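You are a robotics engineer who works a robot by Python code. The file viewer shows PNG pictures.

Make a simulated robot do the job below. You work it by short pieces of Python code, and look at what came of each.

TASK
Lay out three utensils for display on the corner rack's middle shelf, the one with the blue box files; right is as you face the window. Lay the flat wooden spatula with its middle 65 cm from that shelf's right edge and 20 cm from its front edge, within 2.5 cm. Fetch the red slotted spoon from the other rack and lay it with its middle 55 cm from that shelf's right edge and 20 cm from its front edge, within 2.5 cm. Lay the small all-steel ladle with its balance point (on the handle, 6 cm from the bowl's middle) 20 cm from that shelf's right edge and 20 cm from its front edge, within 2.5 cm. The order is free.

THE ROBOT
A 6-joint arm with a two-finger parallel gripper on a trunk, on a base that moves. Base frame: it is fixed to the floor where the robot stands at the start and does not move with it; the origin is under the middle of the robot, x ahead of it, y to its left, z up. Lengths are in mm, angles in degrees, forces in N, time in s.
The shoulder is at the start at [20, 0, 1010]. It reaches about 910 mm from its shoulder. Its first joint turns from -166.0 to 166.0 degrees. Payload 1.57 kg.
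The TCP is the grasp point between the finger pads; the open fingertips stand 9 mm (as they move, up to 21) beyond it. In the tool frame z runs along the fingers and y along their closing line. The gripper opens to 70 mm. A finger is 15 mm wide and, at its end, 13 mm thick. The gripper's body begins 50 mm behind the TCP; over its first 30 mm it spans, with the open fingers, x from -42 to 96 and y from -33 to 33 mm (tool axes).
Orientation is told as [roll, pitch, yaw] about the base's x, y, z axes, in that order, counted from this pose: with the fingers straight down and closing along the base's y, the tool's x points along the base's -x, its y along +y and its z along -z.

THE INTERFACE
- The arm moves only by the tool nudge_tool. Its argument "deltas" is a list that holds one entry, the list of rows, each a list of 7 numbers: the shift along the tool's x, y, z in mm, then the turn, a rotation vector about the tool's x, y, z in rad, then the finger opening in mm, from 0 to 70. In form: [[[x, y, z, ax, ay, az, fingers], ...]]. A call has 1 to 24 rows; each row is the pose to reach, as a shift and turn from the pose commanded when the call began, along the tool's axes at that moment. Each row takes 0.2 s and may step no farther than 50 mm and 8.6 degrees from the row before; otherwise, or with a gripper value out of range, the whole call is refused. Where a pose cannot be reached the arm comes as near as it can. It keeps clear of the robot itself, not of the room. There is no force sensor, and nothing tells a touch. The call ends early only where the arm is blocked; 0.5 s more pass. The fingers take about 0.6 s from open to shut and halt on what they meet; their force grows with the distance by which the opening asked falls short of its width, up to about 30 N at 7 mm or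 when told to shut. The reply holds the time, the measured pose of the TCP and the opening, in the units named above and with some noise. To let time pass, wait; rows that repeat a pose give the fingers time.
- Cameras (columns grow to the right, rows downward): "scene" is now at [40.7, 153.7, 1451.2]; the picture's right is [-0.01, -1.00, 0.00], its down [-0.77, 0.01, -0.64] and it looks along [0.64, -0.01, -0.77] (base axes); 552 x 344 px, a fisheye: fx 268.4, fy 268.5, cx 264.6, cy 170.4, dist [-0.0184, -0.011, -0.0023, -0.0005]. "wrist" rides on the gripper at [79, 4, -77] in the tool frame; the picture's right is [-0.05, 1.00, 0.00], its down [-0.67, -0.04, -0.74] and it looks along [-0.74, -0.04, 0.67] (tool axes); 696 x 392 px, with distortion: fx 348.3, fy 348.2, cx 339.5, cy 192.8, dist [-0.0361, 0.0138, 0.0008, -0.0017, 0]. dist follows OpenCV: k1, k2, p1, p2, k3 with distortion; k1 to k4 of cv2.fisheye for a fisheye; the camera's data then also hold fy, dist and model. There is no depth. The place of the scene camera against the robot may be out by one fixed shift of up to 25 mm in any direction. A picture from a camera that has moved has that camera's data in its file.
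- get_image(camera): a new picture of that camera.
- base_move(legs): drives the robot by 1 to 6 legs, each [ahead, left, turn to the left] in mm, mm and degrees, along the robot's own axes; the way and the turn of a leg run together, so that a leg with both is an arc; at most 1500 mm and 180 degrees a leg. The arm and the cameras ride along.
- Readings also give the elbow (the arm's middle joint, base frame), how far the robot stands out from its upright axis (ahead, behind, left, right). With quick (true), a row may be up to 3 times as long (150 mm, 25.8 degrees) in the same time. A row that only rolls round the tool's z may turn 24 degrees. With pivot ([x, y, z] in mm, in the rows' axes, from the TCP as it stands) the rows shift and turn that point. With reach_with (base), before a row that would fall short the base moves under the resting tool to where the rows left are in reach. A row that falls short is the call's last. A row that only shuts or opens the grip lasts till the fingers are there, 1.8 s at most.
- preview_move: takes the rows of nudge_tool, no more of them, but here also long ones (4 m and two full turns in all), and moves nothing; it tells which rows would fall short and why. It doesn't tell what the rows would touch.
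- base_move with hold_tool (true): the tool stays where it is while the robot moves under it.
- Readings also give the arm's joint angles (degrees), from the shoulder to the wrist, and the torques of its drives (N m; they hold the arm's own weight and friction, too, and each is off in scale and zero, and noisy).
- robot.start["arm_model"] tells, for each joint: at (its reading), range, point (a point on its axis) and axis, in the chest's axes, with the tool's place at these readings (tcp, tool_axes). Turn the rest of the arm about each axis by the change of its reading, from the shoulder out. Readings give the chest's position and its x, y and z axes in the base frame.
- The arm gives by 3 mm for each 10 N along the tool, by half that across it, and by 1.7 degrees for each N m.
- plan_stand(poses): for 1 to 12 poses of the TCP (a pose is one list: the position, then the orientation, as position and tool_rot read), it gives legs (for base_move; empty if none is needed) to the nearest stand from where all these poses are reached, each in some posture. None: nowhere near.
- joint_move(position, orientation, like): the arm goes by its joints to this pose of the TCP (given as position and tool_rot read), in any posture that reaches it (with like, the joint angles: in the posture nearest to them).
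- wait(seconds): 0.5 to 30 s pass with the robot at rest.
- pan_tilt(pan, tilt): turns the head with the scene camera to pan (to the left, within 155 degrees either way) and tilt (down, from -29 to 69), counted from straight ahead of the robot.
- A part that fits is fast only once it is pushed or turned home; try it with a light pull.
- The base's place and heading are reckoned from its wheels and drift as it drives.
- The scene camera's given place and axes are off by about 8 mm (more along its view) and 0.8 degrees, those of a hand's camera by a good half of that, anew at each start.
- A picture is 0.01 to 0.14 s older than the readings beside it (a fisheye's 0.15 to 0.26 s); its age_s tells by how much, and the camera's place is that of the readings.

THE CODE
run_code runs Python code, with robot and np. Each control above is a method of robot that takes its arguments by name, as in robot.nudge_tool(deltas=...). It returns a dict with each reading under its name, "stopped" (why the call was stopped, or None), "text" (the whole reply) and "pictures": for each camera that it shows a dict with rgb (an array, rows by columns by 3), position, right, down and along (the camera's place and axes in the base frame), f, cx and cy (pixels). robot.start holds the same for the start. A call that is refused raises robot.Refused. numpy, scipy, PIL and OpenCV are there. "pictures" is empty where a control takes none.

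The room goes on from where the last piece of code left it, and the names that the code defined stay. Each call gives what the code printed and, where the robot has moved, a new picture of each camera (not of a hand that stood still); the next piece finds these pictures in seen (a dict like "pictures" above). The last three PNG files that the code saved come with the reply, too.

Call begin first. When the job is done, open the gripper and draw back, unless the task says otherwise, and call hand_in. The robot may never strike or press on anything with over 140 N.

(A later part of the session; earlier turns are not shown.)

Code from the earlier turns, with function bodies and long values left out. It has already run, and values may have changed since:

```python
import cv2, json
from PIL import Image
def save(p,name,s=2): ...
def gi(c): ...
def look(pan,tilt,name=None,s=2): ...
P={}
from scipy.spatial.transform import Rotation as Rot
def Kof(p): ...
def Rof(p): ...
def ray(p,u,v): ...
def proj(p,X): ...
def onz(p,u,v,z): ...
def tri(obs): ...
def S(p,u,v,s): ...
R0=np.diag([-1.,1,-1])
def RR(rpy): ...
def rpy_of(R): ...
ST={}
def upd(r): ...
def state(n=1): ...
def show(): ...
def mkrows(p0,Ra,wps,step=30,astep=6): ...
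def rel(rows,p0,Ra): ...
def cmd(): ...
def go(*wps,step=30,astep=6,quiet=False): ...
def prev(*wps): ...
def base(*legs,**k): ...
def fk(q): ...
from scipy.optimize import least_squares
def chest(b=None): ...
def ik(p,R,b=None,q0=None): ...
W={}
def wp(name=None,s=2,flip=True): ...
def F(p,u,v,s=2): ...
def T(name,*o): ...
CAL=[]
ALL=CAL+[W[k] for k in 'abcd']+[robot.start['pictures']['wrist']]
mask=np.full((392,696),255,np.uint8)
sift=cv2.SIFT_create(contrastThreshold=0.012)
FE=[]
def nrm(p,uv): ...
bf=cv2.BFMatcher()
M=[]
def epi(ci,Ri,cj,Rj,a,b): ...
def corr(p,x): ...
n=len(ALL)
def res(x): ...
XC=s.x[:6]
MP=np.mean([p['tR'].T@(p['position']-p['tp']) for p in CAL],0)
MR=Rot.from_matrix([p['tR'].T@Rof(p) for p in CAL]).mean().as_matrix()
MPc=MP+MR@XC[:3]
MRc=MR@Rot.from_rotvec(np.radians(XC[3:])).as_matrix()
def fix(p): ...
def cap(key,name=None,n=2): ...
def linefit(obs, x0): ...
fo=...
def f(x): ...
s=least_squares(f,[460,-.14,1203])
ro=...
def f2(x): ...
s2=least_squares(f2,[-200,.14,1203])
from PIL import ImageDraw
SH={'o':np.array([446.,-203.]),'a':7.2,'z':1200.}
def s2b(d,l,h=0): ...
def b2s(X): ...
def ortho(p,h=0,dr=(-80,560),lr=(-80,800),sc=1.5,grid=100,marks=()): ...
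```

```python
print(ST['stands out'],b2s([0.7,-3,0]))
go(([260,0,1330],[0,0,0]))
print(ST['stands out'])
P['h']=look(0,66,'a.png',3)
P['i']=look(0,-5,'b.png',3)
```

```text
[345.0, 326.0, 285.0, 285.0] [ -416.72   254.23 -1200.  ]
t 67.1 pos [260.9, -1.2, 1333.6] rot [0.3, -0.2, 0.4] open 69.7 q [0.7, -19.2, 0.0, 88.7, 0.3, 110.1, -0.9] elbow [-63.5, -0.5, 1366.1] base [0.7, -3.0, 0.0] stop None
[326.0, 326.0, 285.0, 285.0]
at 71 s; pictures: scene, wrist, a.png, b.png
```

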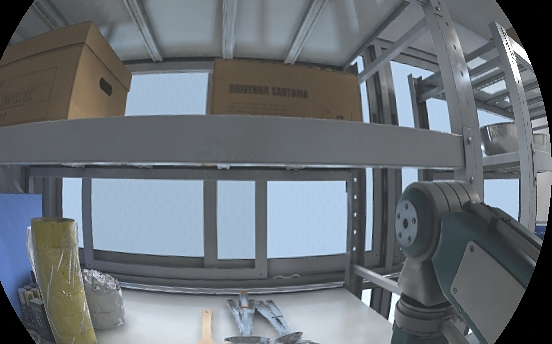

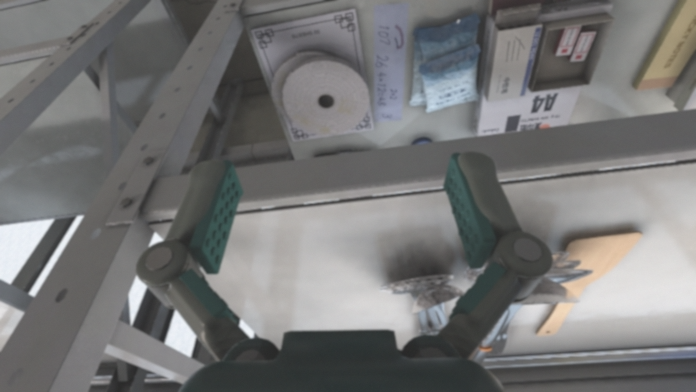

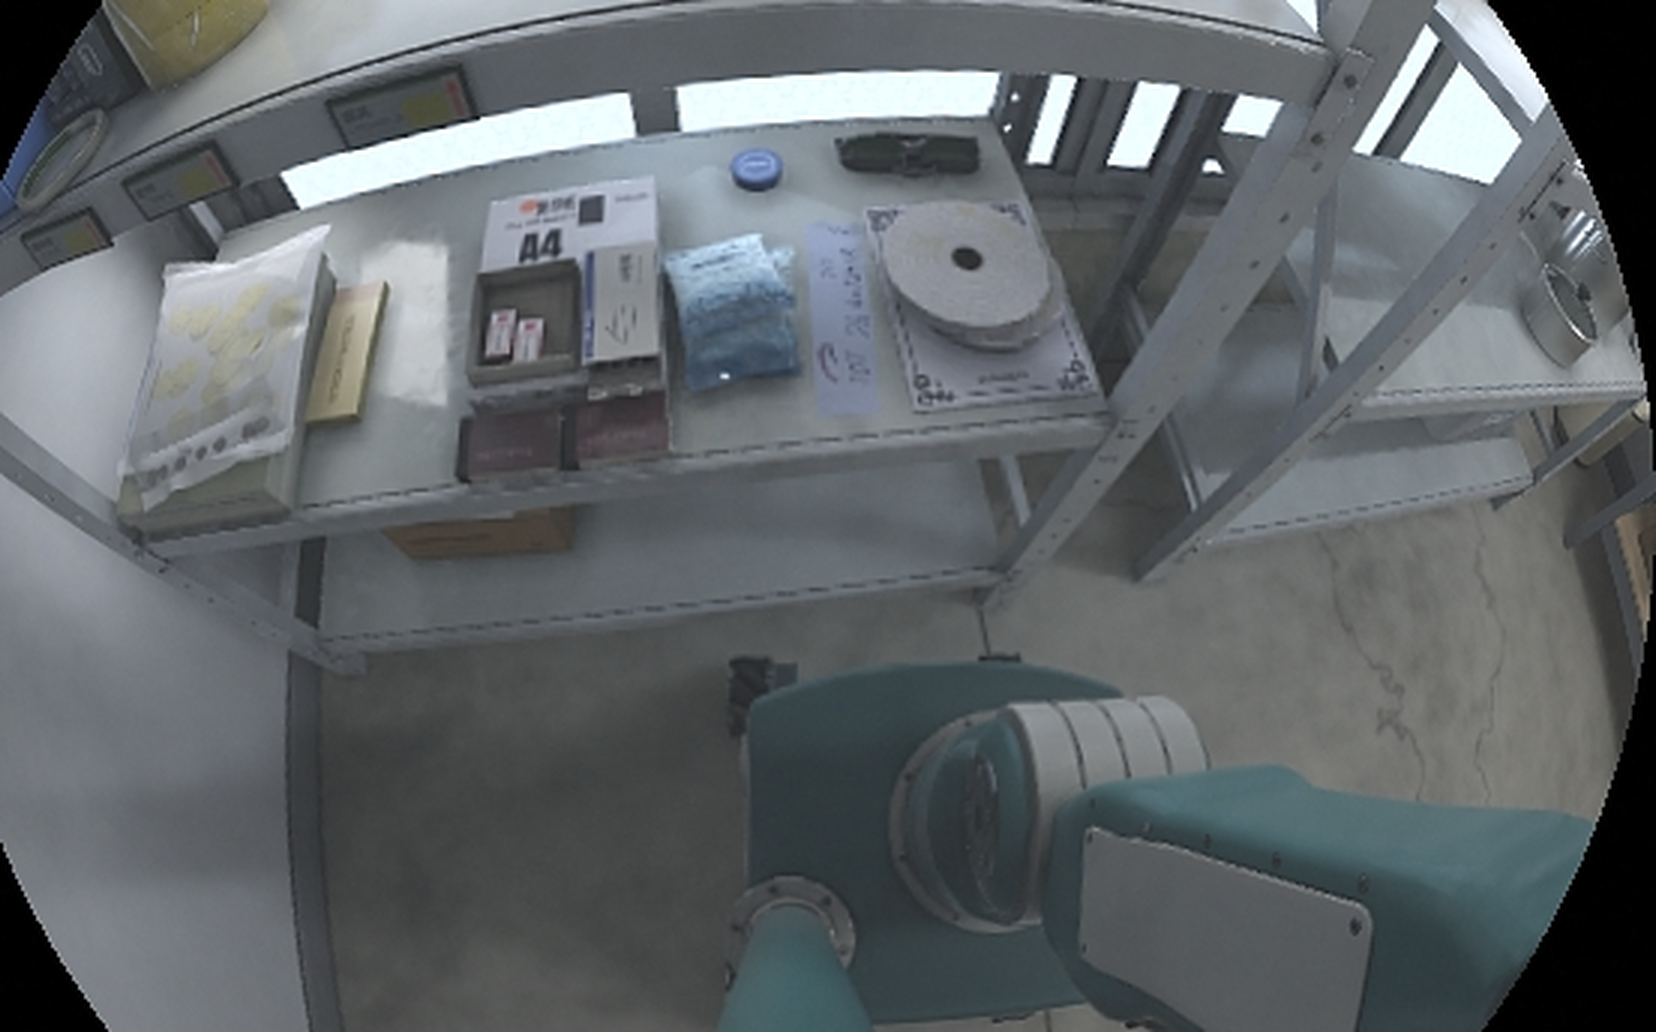

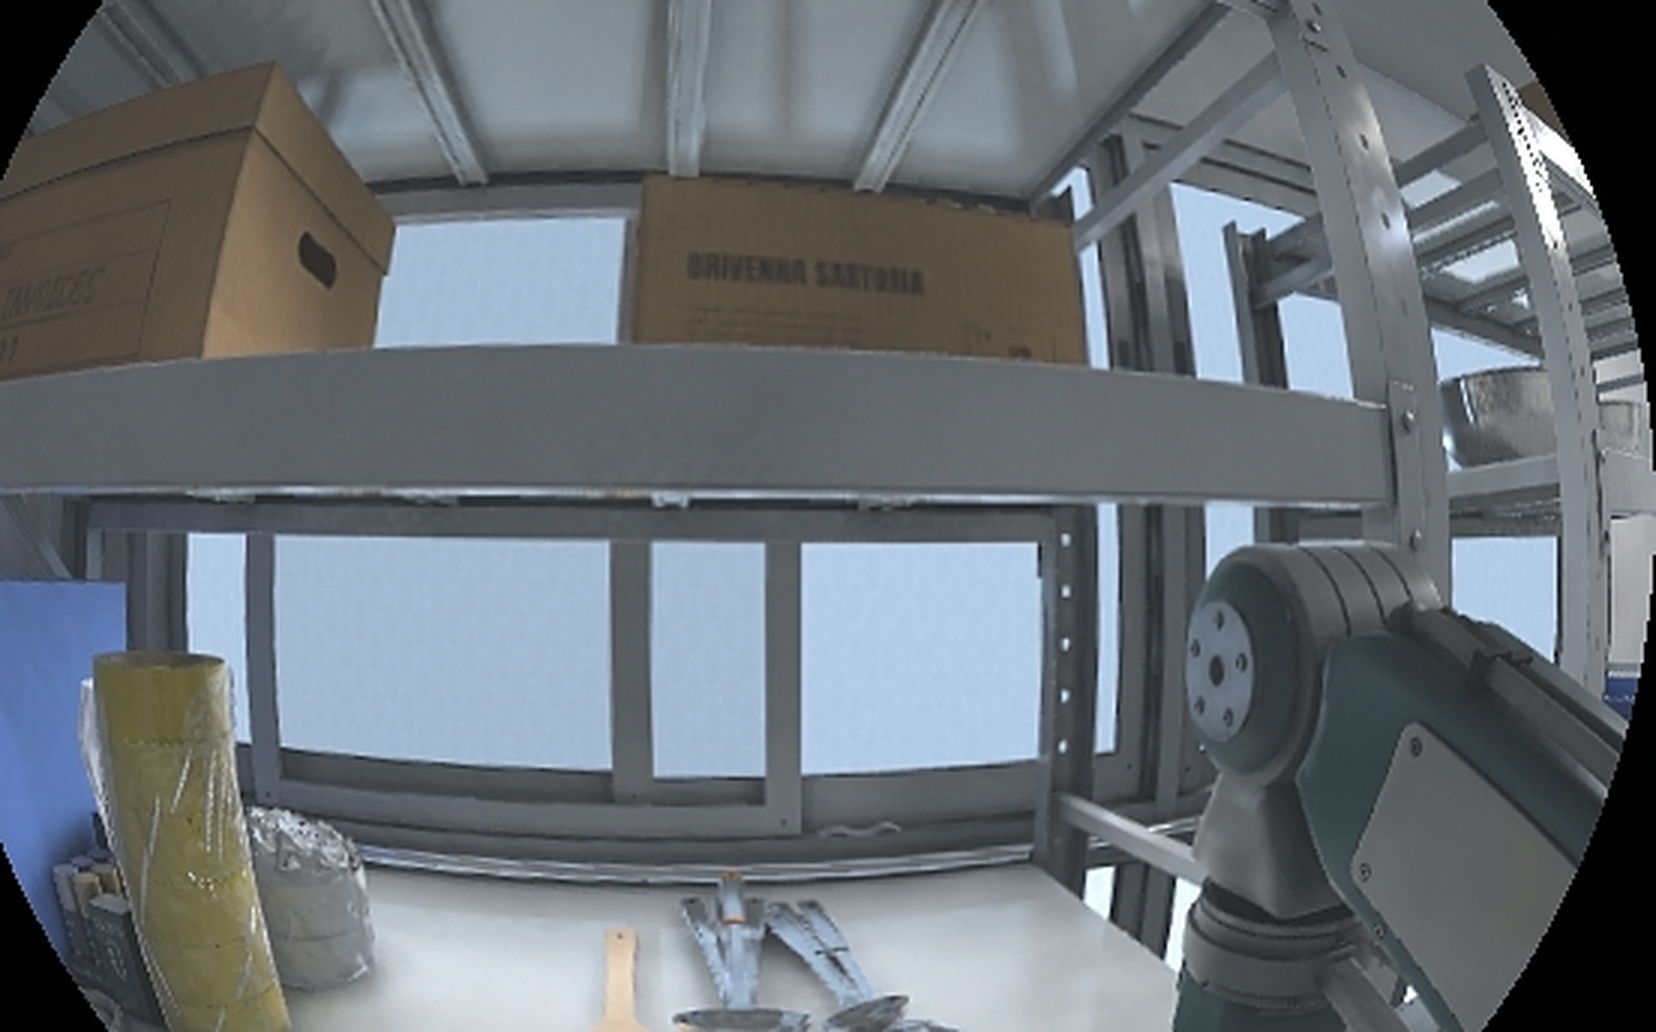

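```python
def ond(p,u,v,d):
    r=ray(p,u,v);a=b2s(p['position']);b=b2s(p['position']+r)-a;return a+b*(d-a[0])/b[0]
print([ond(*S(P['i'],u,v,3),-13) for u,v in[(1390,500),(800,489),(300,486)]])
print('mid beam top',[ond(*S(P['g'],u,v,3),-13) for u,v in[(800,645),(300,672)]])
print('floor',[b2s(onz(*S(P['h'],u,v,3),0)) for u,v in[(985,608),(1140,580),(365,670),(735,660),(1500,505)]])
def base_to(x,y,h,**k):
    bx,by,bh=ST['robot x, y, heading'];a=np.radians(bh);dx,dy=x-bx,y-by
    ah=dx*np.cos(a)+dy*np.sin(a);lf=-dx*np.sin(a)+dy*np.cos(a);dh=(h-bh+180)%360-180
    return ah,lf,dh
X=s2b(-417,330);print(base_to(X[0],X[1],7.2))
robot.pan_tilt(pan=0,tilt=30)
base([0,0,7.2]);
X=s2b(-385,330);l=base_to(X[0],X[1],7.2);print(l)
base([l[0],l[1],0]);print(b2s(ST['robot x, y, heading']))
```

```text
[array([-13.  ,  16.04, 406.84]), array([-13.  , 360.79, 405.2 ]), array([-13.  , 578.69, 404.6 ])]
mid beam top [array([-13.  , 359.85,  20.35]), array([-13.  , 647.5 ,  15.71])]
floor [array([    6.43,    -2.5 , -1200.  ]), array([   14.09,  -338.57, -1200.  ]), array([   10.78,  1225.52, -1200.  ]), array([  -30.9 ,   473.37, -1200.  ]), array([   25.26, -1626.81, -1200.  ])]
(np.float64(-9.771797524357684), np.float64(75.13389303746283), 7.199999999999989)
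t 73.6 pos [257.7, 32.8, 1332.8] rot [0.0, -0.4, 7.2] open 69.7 q [0.5, -19.2, 0.0, 88.8, 0.1, 110.2, -0.3] elbow [-63.0, -5.4, 1363.5] base [-0.4, 0.8, 7.6] stop None
(np.float64(32.83796291063695), np.float64(71.63076363345185), -0.4000000000000057)
t 75.3 pos [277.9, 127.7, 1332.1] rot [-0.4, -0.3, 7.4] open 69.7 q [0.9, -19.2, 0.0, 88.7, 0.2, 110.2, -0.9] elbow [-43.8, 73.5, 1364.6] base [23.3, 79.1, 7.5] stop None
[ -384.01   332.85 -1192.5 ]
at 75 s; pictures: scene, wrist
```

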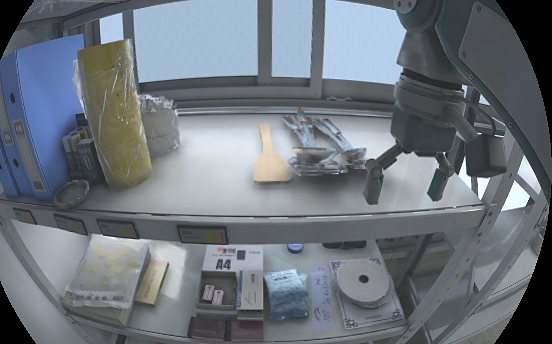

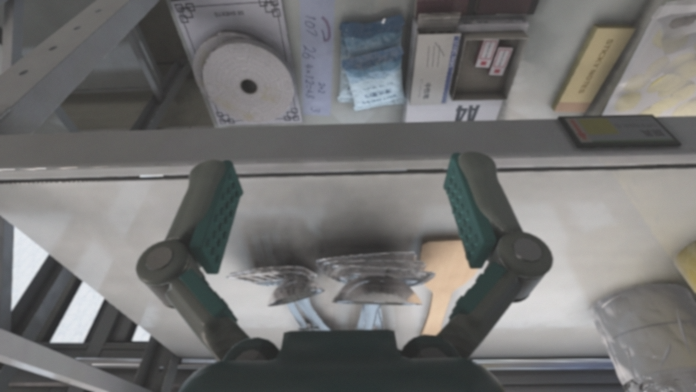

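```python
REF=[W[i] for i in range(12)]+[W[k] for k in 'abcd']+[fix(robot.start['pictures']['wrist'])]
# tracks
par={}
def find(a):
    while par.setdefault(a,a)!=a: a=par[a]
    return a
for i in range(len(REF)):
  for j in range(i):
    m=[a for a,b in bf.knnMatch(FE[i][1],FE[j][1],k=2) if a.distance<.75*b.distance]
    if len(m)<3: continue
    a=nrm(REF[i],FE[i][0][[x.queryIdx for x in m]]);b=nrm(REF[j],FE[j][0][[x.trainIdx for x in m]])
    e=epi(REF[i]['position'],Rof(REF[i]),REF[j]['position'],Rof(REF[j]),a,b)
    for x,ee in zip(m,e):
        if abs(ee)<1.5: par[find((i,x.queryIdx))]=find((j,x.trainIdx))
tr={}
for k in list(par): tr.setdefault(find(k),[]).append(k)
MAPX=[];MAPD=[]
for t in tr.values():
    if len(set(i for i,_ in t))<3: continue
    X,e=tri([(REF[i],*FE[i][0][k]) for i,k in t])
    cs=np.array([REF[i]['position'] for i,_ in t])
    if np.abs(e).max()>1.5 or np.ptp(cs,axis=0).max()<100: continue
    for i,k in t: MAPX.append(b2s(X));MAPD.append(FE[i][1][k])
MAPX=np.array(MAPX);MAPD=np.array(MAPD);print(len(MAPX),len(np.unique(MAPX,axis=0)))
def reloc(keys,apply=True,thr=40):
    obs=[]
    for key in keys:
        p=W[key];k,d=sift.detectAndCompute(cv2.cvtColor(p['rgb'],cv2.COLOR_RGB2GRAY),mask);uv=np.array([x.pt for x in k])-.25
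        m=[x for x in bf.match(d,MAPD) if x.distance<230]
        Xs=MAPX[[x.trainIdx for x in m]];u=uv[[x.queryIdx for x in m]]
        ok=np.linalg.norm(proj(p,[s2b(*x) for x in Xs])-u,axis=1)<thr;obs.append((p,Xs[ok],u[ok]))
    old=dict(SH)
    def f(x):
        SH['o']=x[:2];SH['a']=x[2]
        return np.concatenate([(proj(p,[s2b(*x) for x in Xs])-u).ravel() for p,Xs,u in obs if len(u)])
    s=least_squares(f,np.r_[old['o'],old['a']],loss='soft_l1');s=least_squares(f,s.x,loss='cauchy',f_scale=1);r=f(s.x)
    print('reloc',s.x,'n',len(r)//2,'inl',(np.abs(r)<1.5).mean().round(2),'was',old['o'],old['a'])
    if not apply: SH.update(old)
def sp(d,l,h,pitch=0,yaw=0,roll=0,g=None):
    w=[s2b(d,l,h),RR([roll,pitch,yaw+SH['a']])]
    return w+([g] if g is not None else [])
cap('e');reloc(['e'])
go(sp(-80,300,125,0));cap('f','a.png');reloc(['e','f'])
def iks(*a,**k):
    w=sp(*a,**k);q,e,el,wr=ik(w[0],w[1]);print(a,k,'q',np.round(q),'err',e,'elbow',np.round(b2s(el)),'wrist',np.round(b2s(wr)))
iks(60,290,110);iks(150,290,100);iks(210,290,30);iks(210,290,80);iks(210,290,100,-15);iks(150,290,100,0,90);iks(210,290,100,-20,165)
```

```text
1693 391
reloc [ 447.16 -198.22    7.52] n 209 inl 0.9 was [ 446. -203.] 7.2
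t 78.3 pos [330.0, 86.4, 1326.5] rot [0.1, -0.2, 7.4] open 69.7 q [7.2, -12.5, 0.0, 84.6, 0.2, 107.7, -7.2] elbow [-2.1, 84.2, 1374.1] base [21.5, 78.9, 7.4] stop None
reloc [ 447.23 -198.97    7.46] n 352 inl 0.73 was [ 447.16 -198.22] 7.519618757411466
(60, 290, 110) {} q [  6.   9.   0.  64.   0. 107.  -6.] err 0.0 elbow [-270.  324.  161.] wrist [ 60. 290. 301.]
(150, 290, 100) {} q [  5.  28.   0.  37.  -0. 114.  -5.] err 0.0 elbow [-160.  316.  110.] wrist [150. 290. 291.]
(210, 290, 30) {} q [  4.  37.   0.  36.   0. 107.  -4.] err 0.0 elbow [-119.  315.   78.] wrist [210. 290. 221.]
(210, 290, 80) {} q [  4.  40.   0.  22.   0. 115.  -4.] err 14.0 elbow [-104.  314.   63.] wrist [193. 291. 264.]
(210, 290, 100, -15) {} q [ 5. 31.  0. 35.  1. 99. -4.] err 0.0 elbow [-148.  316.  102.] wrist [161. 290. 285.]
(150, 290, 100, 0, 90) {} q [  5.  28.   0.  37.  -0. 114. -95.] err 0.0 elbow [-160.  316.  110.] wrist [150. 290. 291.]
(210, 290, 100, -20, 165) {} q [   6.   35.    0.   33.    5.  115. -168.] err 75.1 elbow [-128.  310.   85.] wrist [188. 279. 255.]
at 79 s; pictures: scene, wrist, a.png
```

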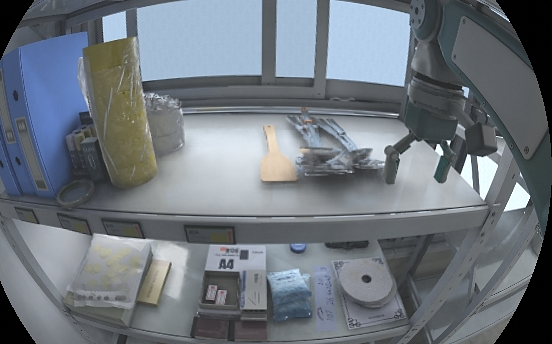

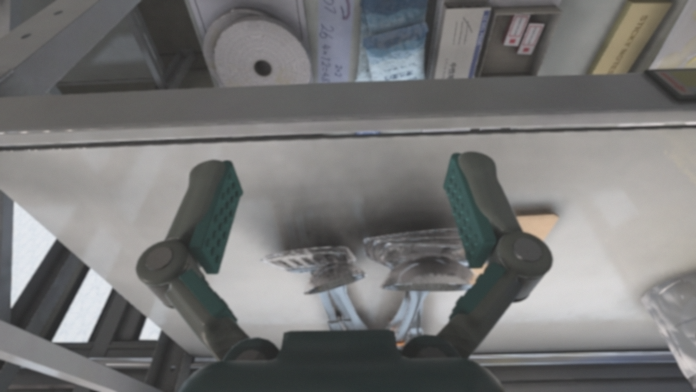

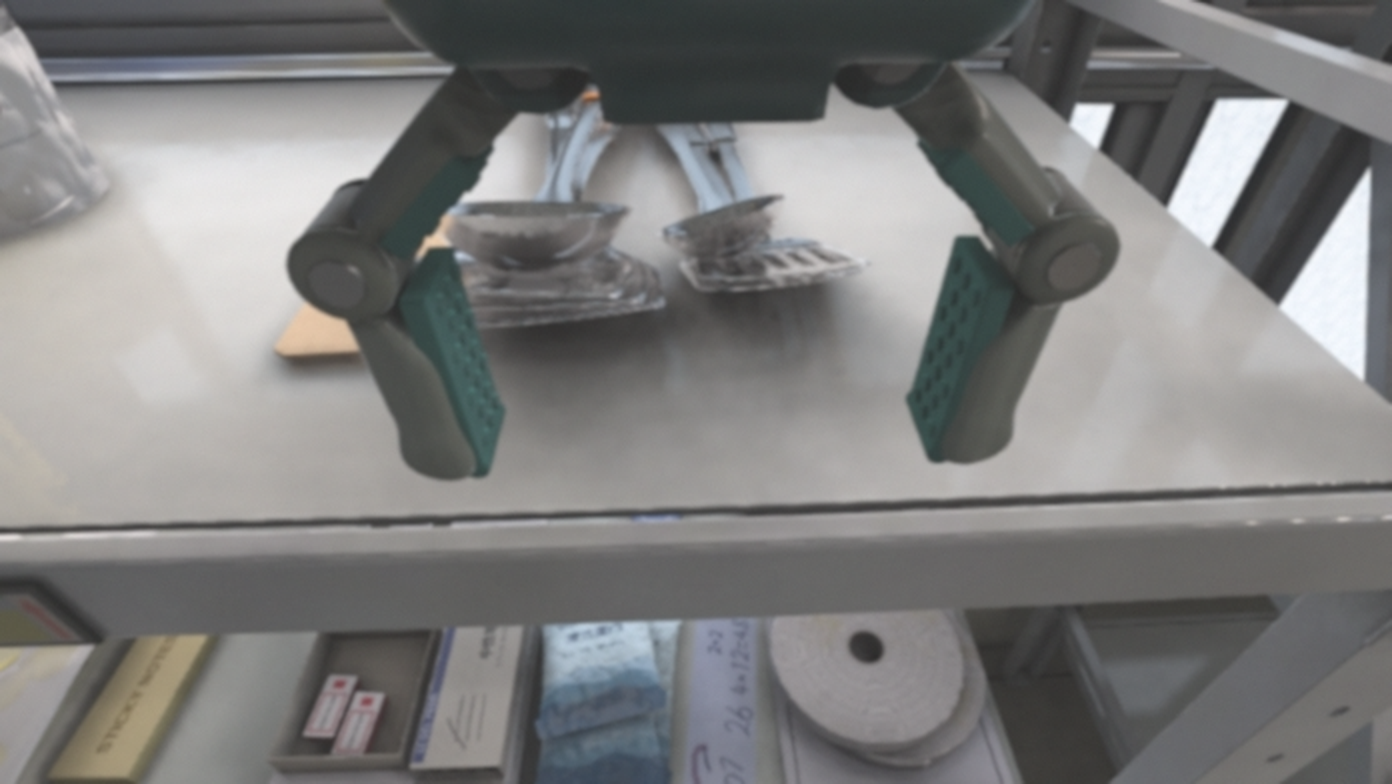

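```python
go(sp(-60,280,110,0),sp(80,280,110,0));cap('g','a.png')
go(sp(190,285,105,-12));cap('h','b.png')
go(sp(250,290,110,-25));cap('i','c.png')
```

```text
t 81.9 pos [490.7, 86.6, 1310.3] rot [0.2, 0.1, 7.3] open 69.7 q [7.2, 13.3, 0.0, 58.2, 0.1, 108.4, -7.2] elbow [164.3, 83.6, 1350.7] base [21.5, 78.7, 7.4] stop None
t 84.2 pos [596.9, 106.4, 1305.5] rot [-0.1, -12.2, 7.5] open 69.7 q [5.6, 28.4, 0.0, 36.9, 1.2, 102.6, -5.2] elbow [249.2, 88.0, 1309.8] base [21.7, 78.7, 7.4] stop None
t 86.3 pos [657.9, 119.7, 1311.9] rot [-0.3, -24.6, 7.4] open 69.7 q [4.7, 34.7, 0.0, 27.4, 1.9, 93.3, -4.3] elbow [277.2, 94.4, 1286.0] base [21.5, 78.7, 7.4] stop None
at 87 s; pictures: scene, wrist, a.png, b.png, c.png
```

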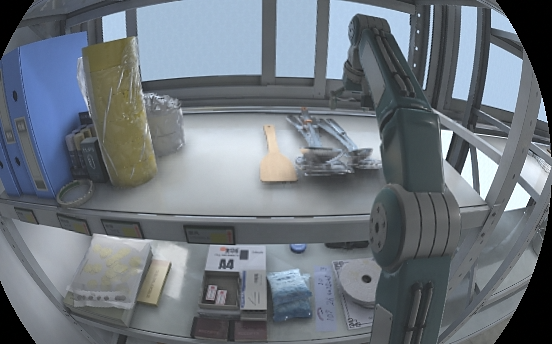

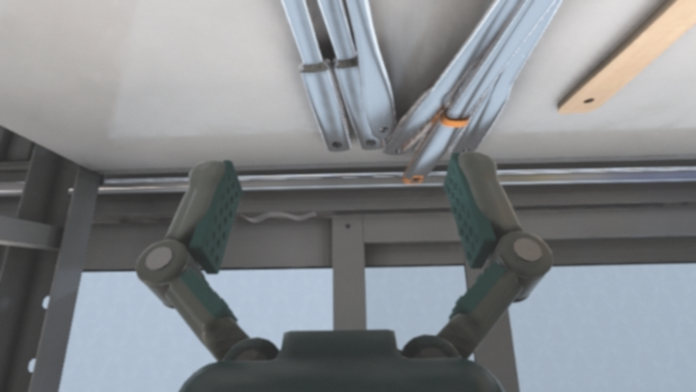

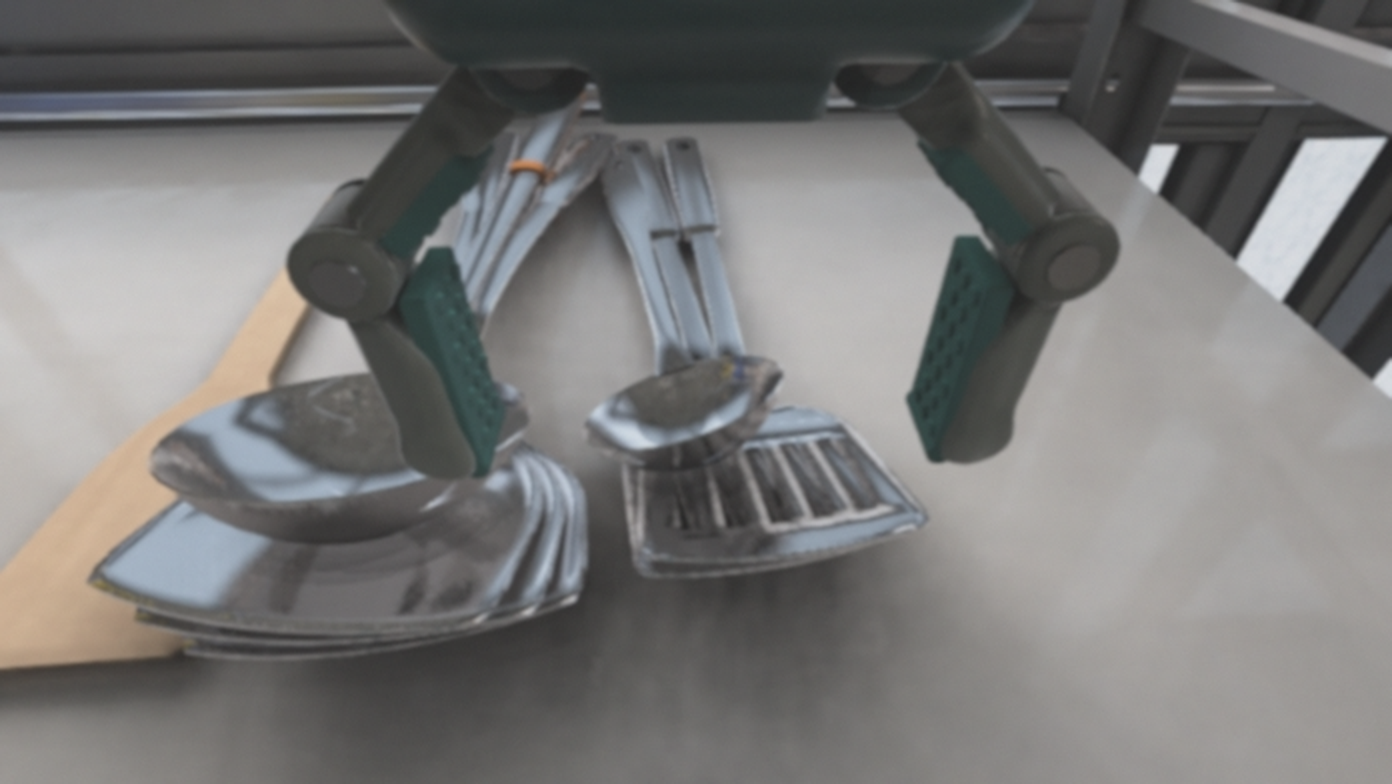

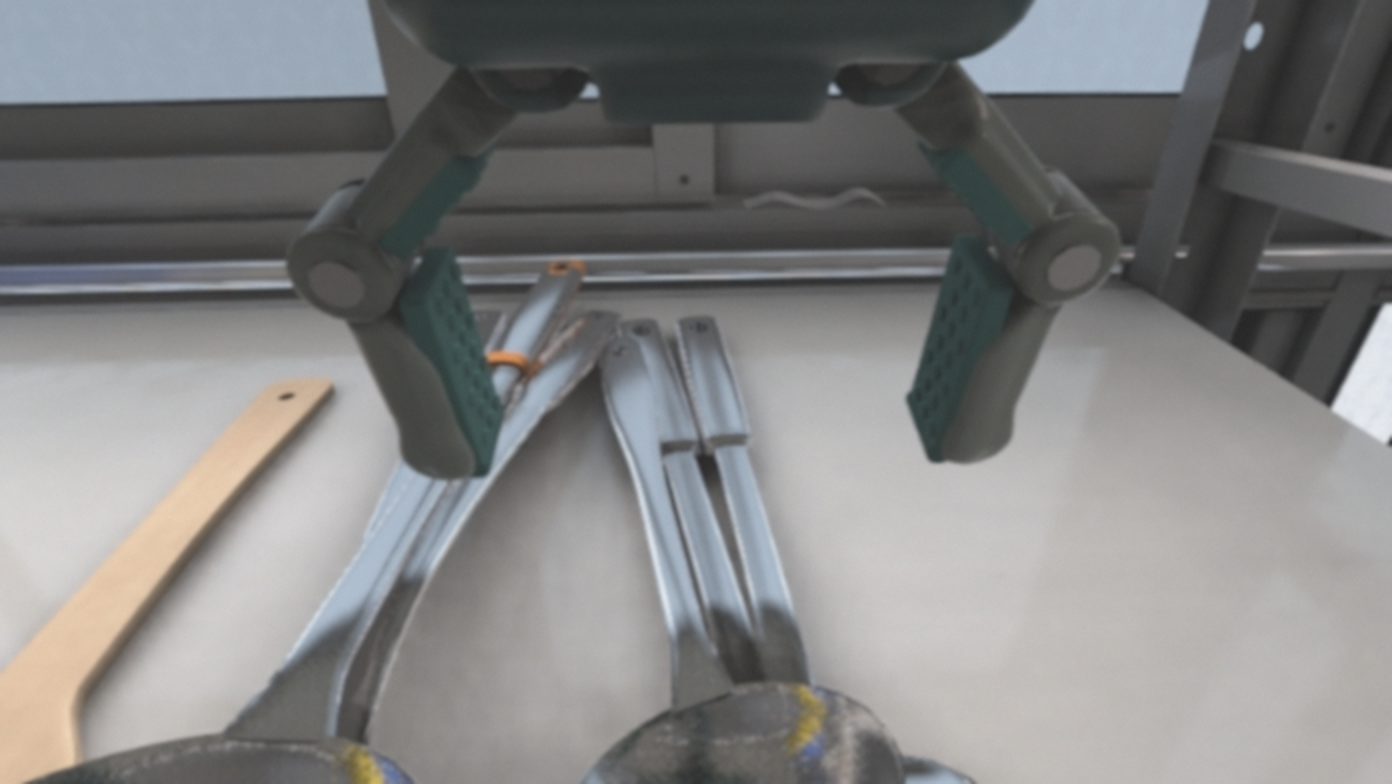

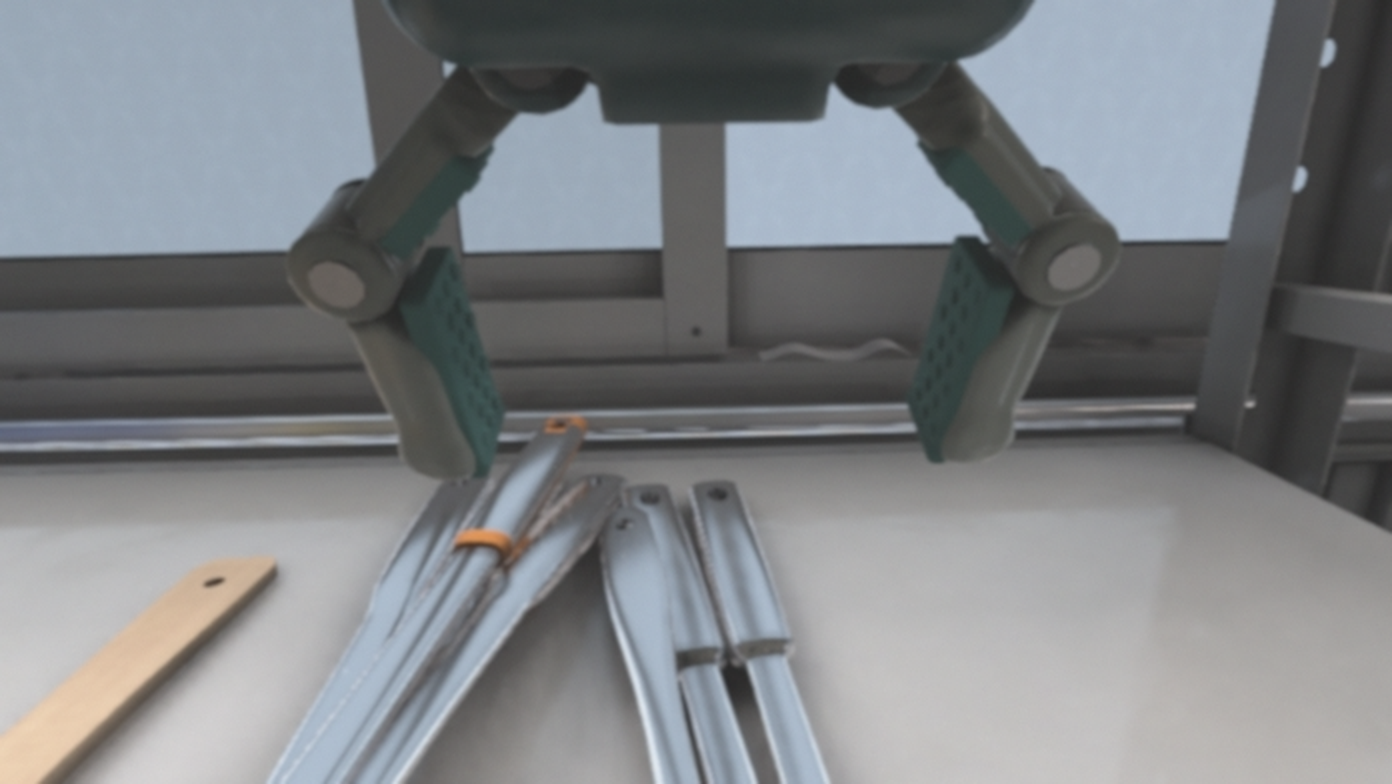

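```python
def sR(pitch=0,yaw=0,roll=0):
    # spin about own axis first, then lean (pitch<0: fingers forward; roll>0: fingers to the left)
    return Rot.from_euler('z',SH['a'],degrees=True).as_matrix()@Rot.from_euler('zxy',[yaw,roll,pitch],degrees=True).as_matrix()@R0
def sp(d,l,h,pitch=0,yaw=0,roll=0,g=None):
    return [s2b(d,l,h),sR(pitch,yaw,roll)]+([g] if g is not None else [])
iks(210,240,100,-15,85);iks(210,360,105,-15,-85);iks(210,320,105,-15,-85,10)
go(sp(210,235,100,-15,0),sp(210,235,100,-15,85));cap('j','a.png')
go(sp(200,180,70,-10,85,15));cap('k','b.png')
go(sp(210,235,105,-15,85),sp(210,290,105,-15,0),sp(210,335,105,-15,-85));cap('l','c.png')
```

```text
(210, 240, 100, -15, 85) {} q [ 10.  33.   0.  30.   3. 102. -94.] err 0.0 elbow [-138.  293.   92.] wrist [161. 240. 285.]
(210, 360, 105, -15, -85) {} q [ -3.  31.   0.  33.  -1. 101.  88.] err 0.0 elbow [-144.  344.   99.] wrist [161. 360. 290.]
(210, 320, 105, -15, -85, 10) {} q [  5.  32.   0.  33.  11. 101.  82.] err 0.0 elbow [-144.  314.   98.] wrist [161. 287. 287.]
t 91.3 pos [625.1, 60.2, 1300.9] rot [-14.8, -1.3, 92.6] open 69.7 q [10.8, 33.8, 0.0, 29.0, 3.0, 102.5, -94.8] elbow [273.1, 71.5, 1288.8] base [21.4, 78.7, 7.4] stop None
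t 94.0 pos [621.7, 3.6, 1270.5] rot [-9.0, -15.6, 94.8] open 69.7 q [20.9, 41.3, 0.0, 21.5, 19.0, 112.1, -99.2] elbow [303.6, 19.0, 1257.3] base [21.4, 78.7, 7.4] stop None
t 103.5 pos [612.1, 157.7, 1303.8] rot [14.8, -1.5, -77.6] open 69.7 q [0.0, 30.5, 0.0, 34.1, 0.0, 100.4, 84.8] elbow [256.6, 111.2, 1301.5] base [21.5, 78.7, 7.4] stop None
at 105 s; pictures: scene, wrist, a.png, b.png, c.png
```

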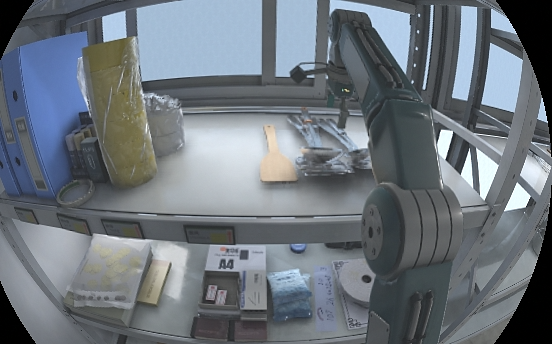

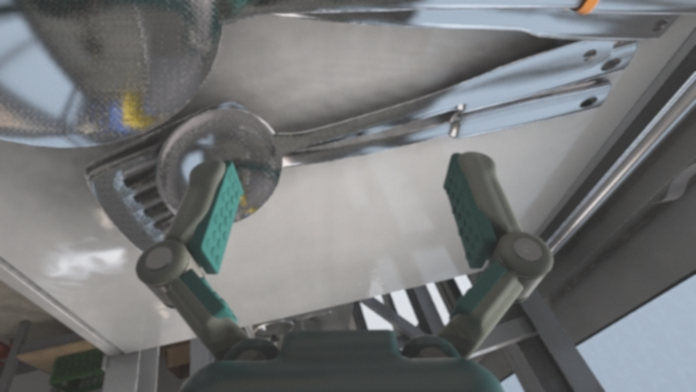

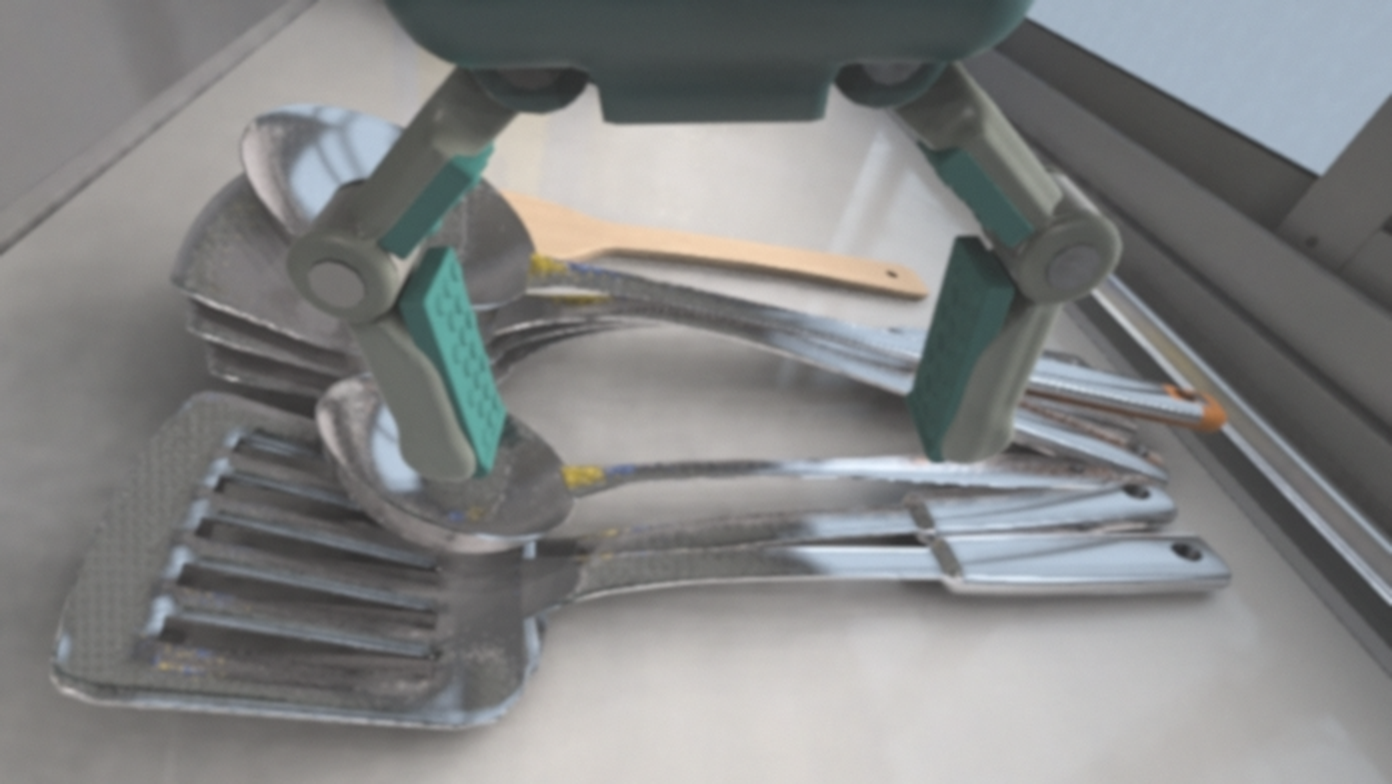

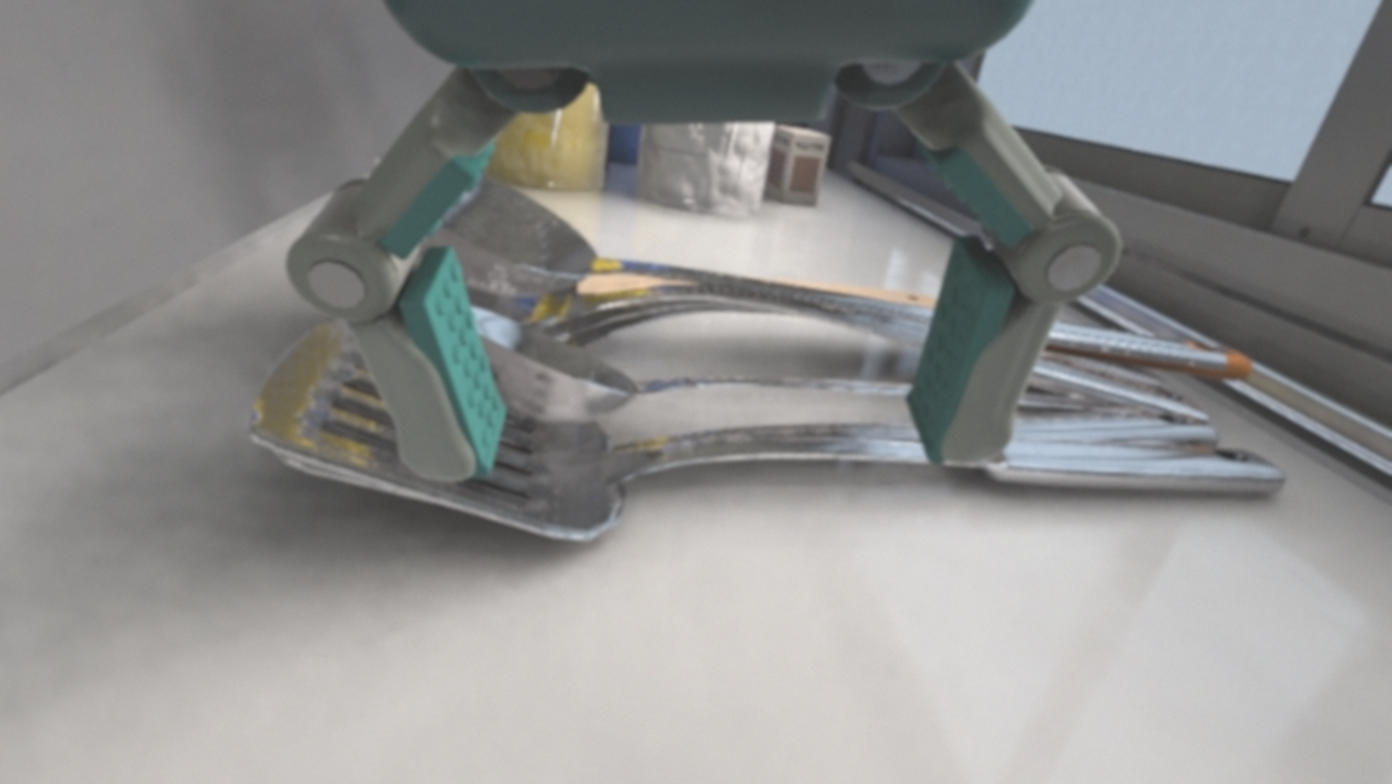

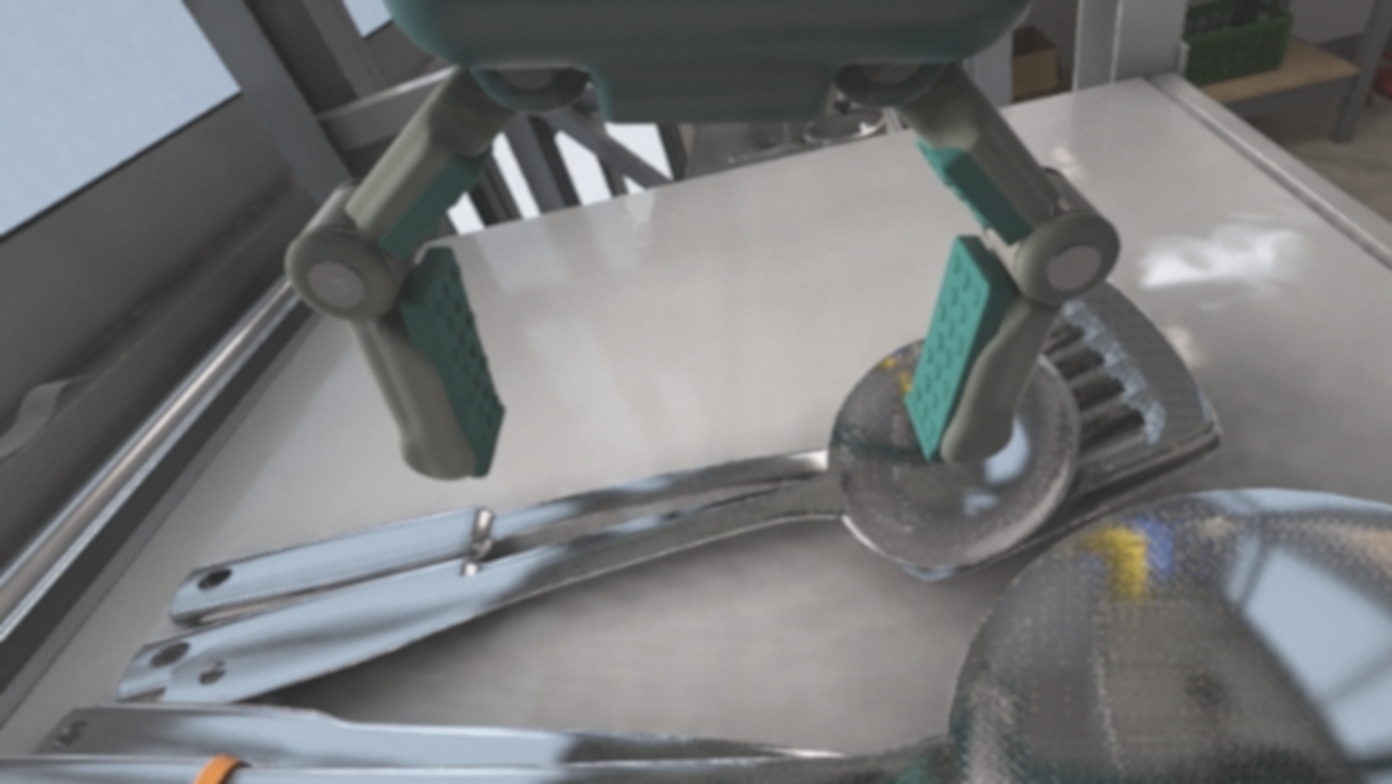

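```python
def sray(k,u,v):
    p,uu,vv=F(W[k],u,v);c=b2s(p['position']);return c,b2s(p['position']+ray(p,uu,vv))-c
def at_d(k,pl,d):
    # line in (l,h) plane where the sheet of rays cuts depth d
    pass
def curve(k1,pl1,k2,pl2):
    out=[]
    R2=[sray(k2,*x) for x in pl2];c2=R2[0][0]
    pl1=np.array(pl1,float);t=np.linspace(0,len(pl1)-1,2*len(pl1)-1)
    for u,v in zip(np.interp(t,range(len(pl1)),pl1[:,0]),np.interp(t,range(len(pl1)),pl1[:,1])):
        c,d=sray(k1,u,v)
        for (_,a),(_,b) in zip(R2[:-1],R2[1:]):
            n=np.cross(a,b);s=n@(c2-c)/(n@d);X=c+s*d
            w=np.linalg.lstsq(np.stack([a,b],1),X-c2,rcond=None)[0]
            if (w>=0).all() and s>0: out.append(X)
    return np.round(np.array(out),1)
hL=[(672,705),(670,640),(657,570),(640,500),(620,440),(604,390),(603,360)]
hR=[(735,680),(715,645),(695,600),(675,530),(663,470),(657,420),(650,380),(640,345)]
lL=[(843,514),(780,518),(700,543),(600,574),(500,607),(400,645),(300,681),(240,700)]
jL=[(562,466),(640,464),(760,461),(900,457)]
jR=[(577,494),(640,477),(760,473),(900,481),(1020,487)]
print('L h-l',curve('h',hL,'l',lL));print('L h-j',curve('h',hL,'j',jL));print('R h-j',curve('h',hR,'j',jR))
print('mid L',curve('h',[(715,640),(700,590),(666,460)],'j',[(560,540),(700,522),(800,514),(905,507)]))
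print('mid R',curve('h',[(765,680),(750,630),(725,545),(697,458)],'j',[(580,560),(700,548),(800,541),(915,533)]))
print('right R',curve('h',[(808,680),(797,620),(772,530),(747,448)],'j',[(530,615),(580,598),(700,582),(800,577),(940,578)]))
def Ts(name,*o):
    X,e=tri([F(W[k],u,v) for k,u,v in o]); print(name,b2s(X),[list(map(float,x)) for x in e]); return b2s(X)
Ts('ladle hole',('h',619,350),('i',625,524),('l',211,674))
Ts('mid hole',('h',641,330),('i',650,497),('l',169,655),('j',1137,491))
Ts('R hole',('h',699,326),('i',717,493),('l',214,579),('j',1187,551))
Ts('sp hole',('h',287,397),('i',214,582),('j',892,274))
Ts('turner tipR',('g',928,518),('j',55,675),('k',252,432))
Ts('turner backR',('j',490,722),('k',590,540))
```

```text
L h-l [[203.3 292.7  23.8]
 [212.  292.9  25. ]
 [224.2 294.7  24.3]
 [238.7 296.7  22.9]
 [254.5 299.6  22.2]
 [272.9 303.   21.1]
 [289.9 307.2  21. ]
 [311.3 312.2  19.5]
 [333.  317.   17.4]
 [357.  322.5  15.7]
 [377.4 324.8  12.3]]
L h-j [[195.7 292.5  22.2]
 [203.8 292.7  23.2]
 [212.6 292.9  24.3]
 [224.3 294.7  24.2]
 [237.5 296.7  24.1]
 [253.1 299.5  23.4]
 [271.1 302.9  22.5]
 [290.1 307.2  20.8]
 [312.4 312.3  18.8]]
R h-j [[203.  279.9  26.9]
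 [208.1 282.   27.1]
 [214.4 284.1  27.9]
 [222.5 286.4  27.4]
 [236.1 288.8  26.9]
 [251.5 291.6  26.3]
 [267.3 293.5  25.1]
 [286.  295.7  23.3]
 [302.7 297.   22.4]
 [321.6 298.6  21.4]
 [339.4 300.5  20.1]
 [359.5 302.6  18.6]]
mid L [[224.  281.3  10.5]
 [232.6 283.   10.9]
 [242.2 284.8  11.1]
 [271.5 289.4  11.3]
 [309.8 295.4  10.9]]
mid R [[209.6 269.3  11.5]
 [217.3 270.4  11.8]
 [225.6 271.6  12.1]
 [241.1 273.8  12.6]
 [259.6 276.3  12.6]
 [282.3 279.7  12.1]
 [309.5 283.7  11.6]]
right R [[209.9 258.2  10.4]
 [217.8 258.5  12.3]
 [226.3 258.7  14.4]
 [242.2 260.1  15.8]
 [261.4 261.4  16.5]
 [284.  262.9  15.4]
 [311.5 264.7  14. ]]
ladle hole [398.5  318.38  14.64] [[-0.6, 0.0], [0.6, 0.4], [-0.4, -0.4]]
mid hole [423.84 309.21  14.05] [[-0.2, 0.4], [0.4, 0.2], [0.4, 0.1], [0.9, -0.7]]
R hole [425.48 279.47  14.42] [[0.0, 0.2], [0.1, 0.4], [0.3, 0.1], [0.8, -0.6]]
sp hole [373.98 469.11   8.23] [[-0.1, 0.8], [0.7, 0.4], [0.5, -0.9]]
turner tipR [111.18 218.76  38.47] [[1.2, -0.5], [1.9, -4.3], [-0.8, 2.5]]
turner backR [182.93 226.23   6.05] [[-1.6, -0.0], [1.3, 0.1]]
at 105 s; pictures: none, as the robot has not moved
```

```python
def fitcircle(obs,x0):
    rays=[sray(k,u,v) for k,pl in obs for u,v in pl]
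    t=np.linspace(0,2*np.pi,720)
    def pts(x):
        n=np.array([x[3],x[4],1]);n/=np.linalg.norm(n);a=np.cross([0,1,0],n);a/=np.linalg.norm(a);b=np.cross(n,a)
        return x[:3]+x[5]*(np.outer(np.cos(t),a)+np.outer(np.sin(t),b))
    def f(x):
        Q=pts(x);return [np.min(np.linalg.norm(np.cross(Q-c,d),axis=1)) for c,d in rays]
    s=least_squares(f,x0,diff_step=1e-3);print('circle',s.x,'rms',np.sqrt(np.mean(s.fun**2)));return s.x
bowl=fitcircle([('l',[(829,455),(845,400),(890,355),(1040,352),(1070,390),(1080,435),(1068,490),(1030,538),(980,564),(935,571),(885,552),(848,520)]),('j',[(316,415),(335,385),(365,376),(510,417),(548,448),(572,495),(562,525),(525,543),(480,548),(420,535),(365,495),(330,455)]),('g',[(587,425),(600,402),(650,378),(720,358),(765,358),(782,372),(765,398),(720,428),(660,447),(610,447)]),('h',[(585,780),(620,742),(672,708),(740,685),(790,681),(850,701),(890,740),(905,770)])],[165,285,38,.4,.25,33])
big=fitcircle([('l',[(950,735),(960,660),(1000,595),(1080,530),(1170,495),(1260,488),(1380,505)]),('j',[(241,150),(262,115),(320,103),(390,122),(490,185),(533,255),(520,295),(265,205)]),('g',[(151,460),(180,425),(250,395),(350,374),(515,390),(527,420),(200,490),(290,505),(390,490)])],[135,375,60,.4,.05,52])
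go(sp(190,290,105,-12,0),sp(60,240,110,0,0))
ims=[]
for g in (70,40,24,10,0):
    go(sp(60,240,110,0,0,0,g),quiet=True);p=cap('op%d'%g,n=2);print(g,ST['opening']);ims.append(p['rgb'][::-1,::-1][60:310,190:510])
Image.fromarray(np.vstack([np.hstack(ims[:3]),np.hstack(ims[3:]+[ims[0]*0])])).resize((1920,1000),Image.LANCZOS).save('a.png')
P['j']=gi('scene');save(P['j'],'b.png',3)
```

```text
circle [167.3  282.31  34.3    0.38   0.27  33.41] rms 0.556631755276912
circle [139.74 370.79  54.99   0.41  -0.05  46.17] rms 0.6185513543759064
t 109.1 pos [476.0, 43.3, 1311.1] rot [-0.1, 0.1, 7.6] open 69.7 q [12.8, 10.7, 0.0, 61.7, 0.0, 107.7, -13.0] elbow [144.2, 75.2, 1360.8] base [21.4, 78.7, 7.4] stop None
70 69.7
40 39.5
24 23.6
10 9.6
0 0.0
at 117 s; pictures: scene, wrist, a.png, b.png
```

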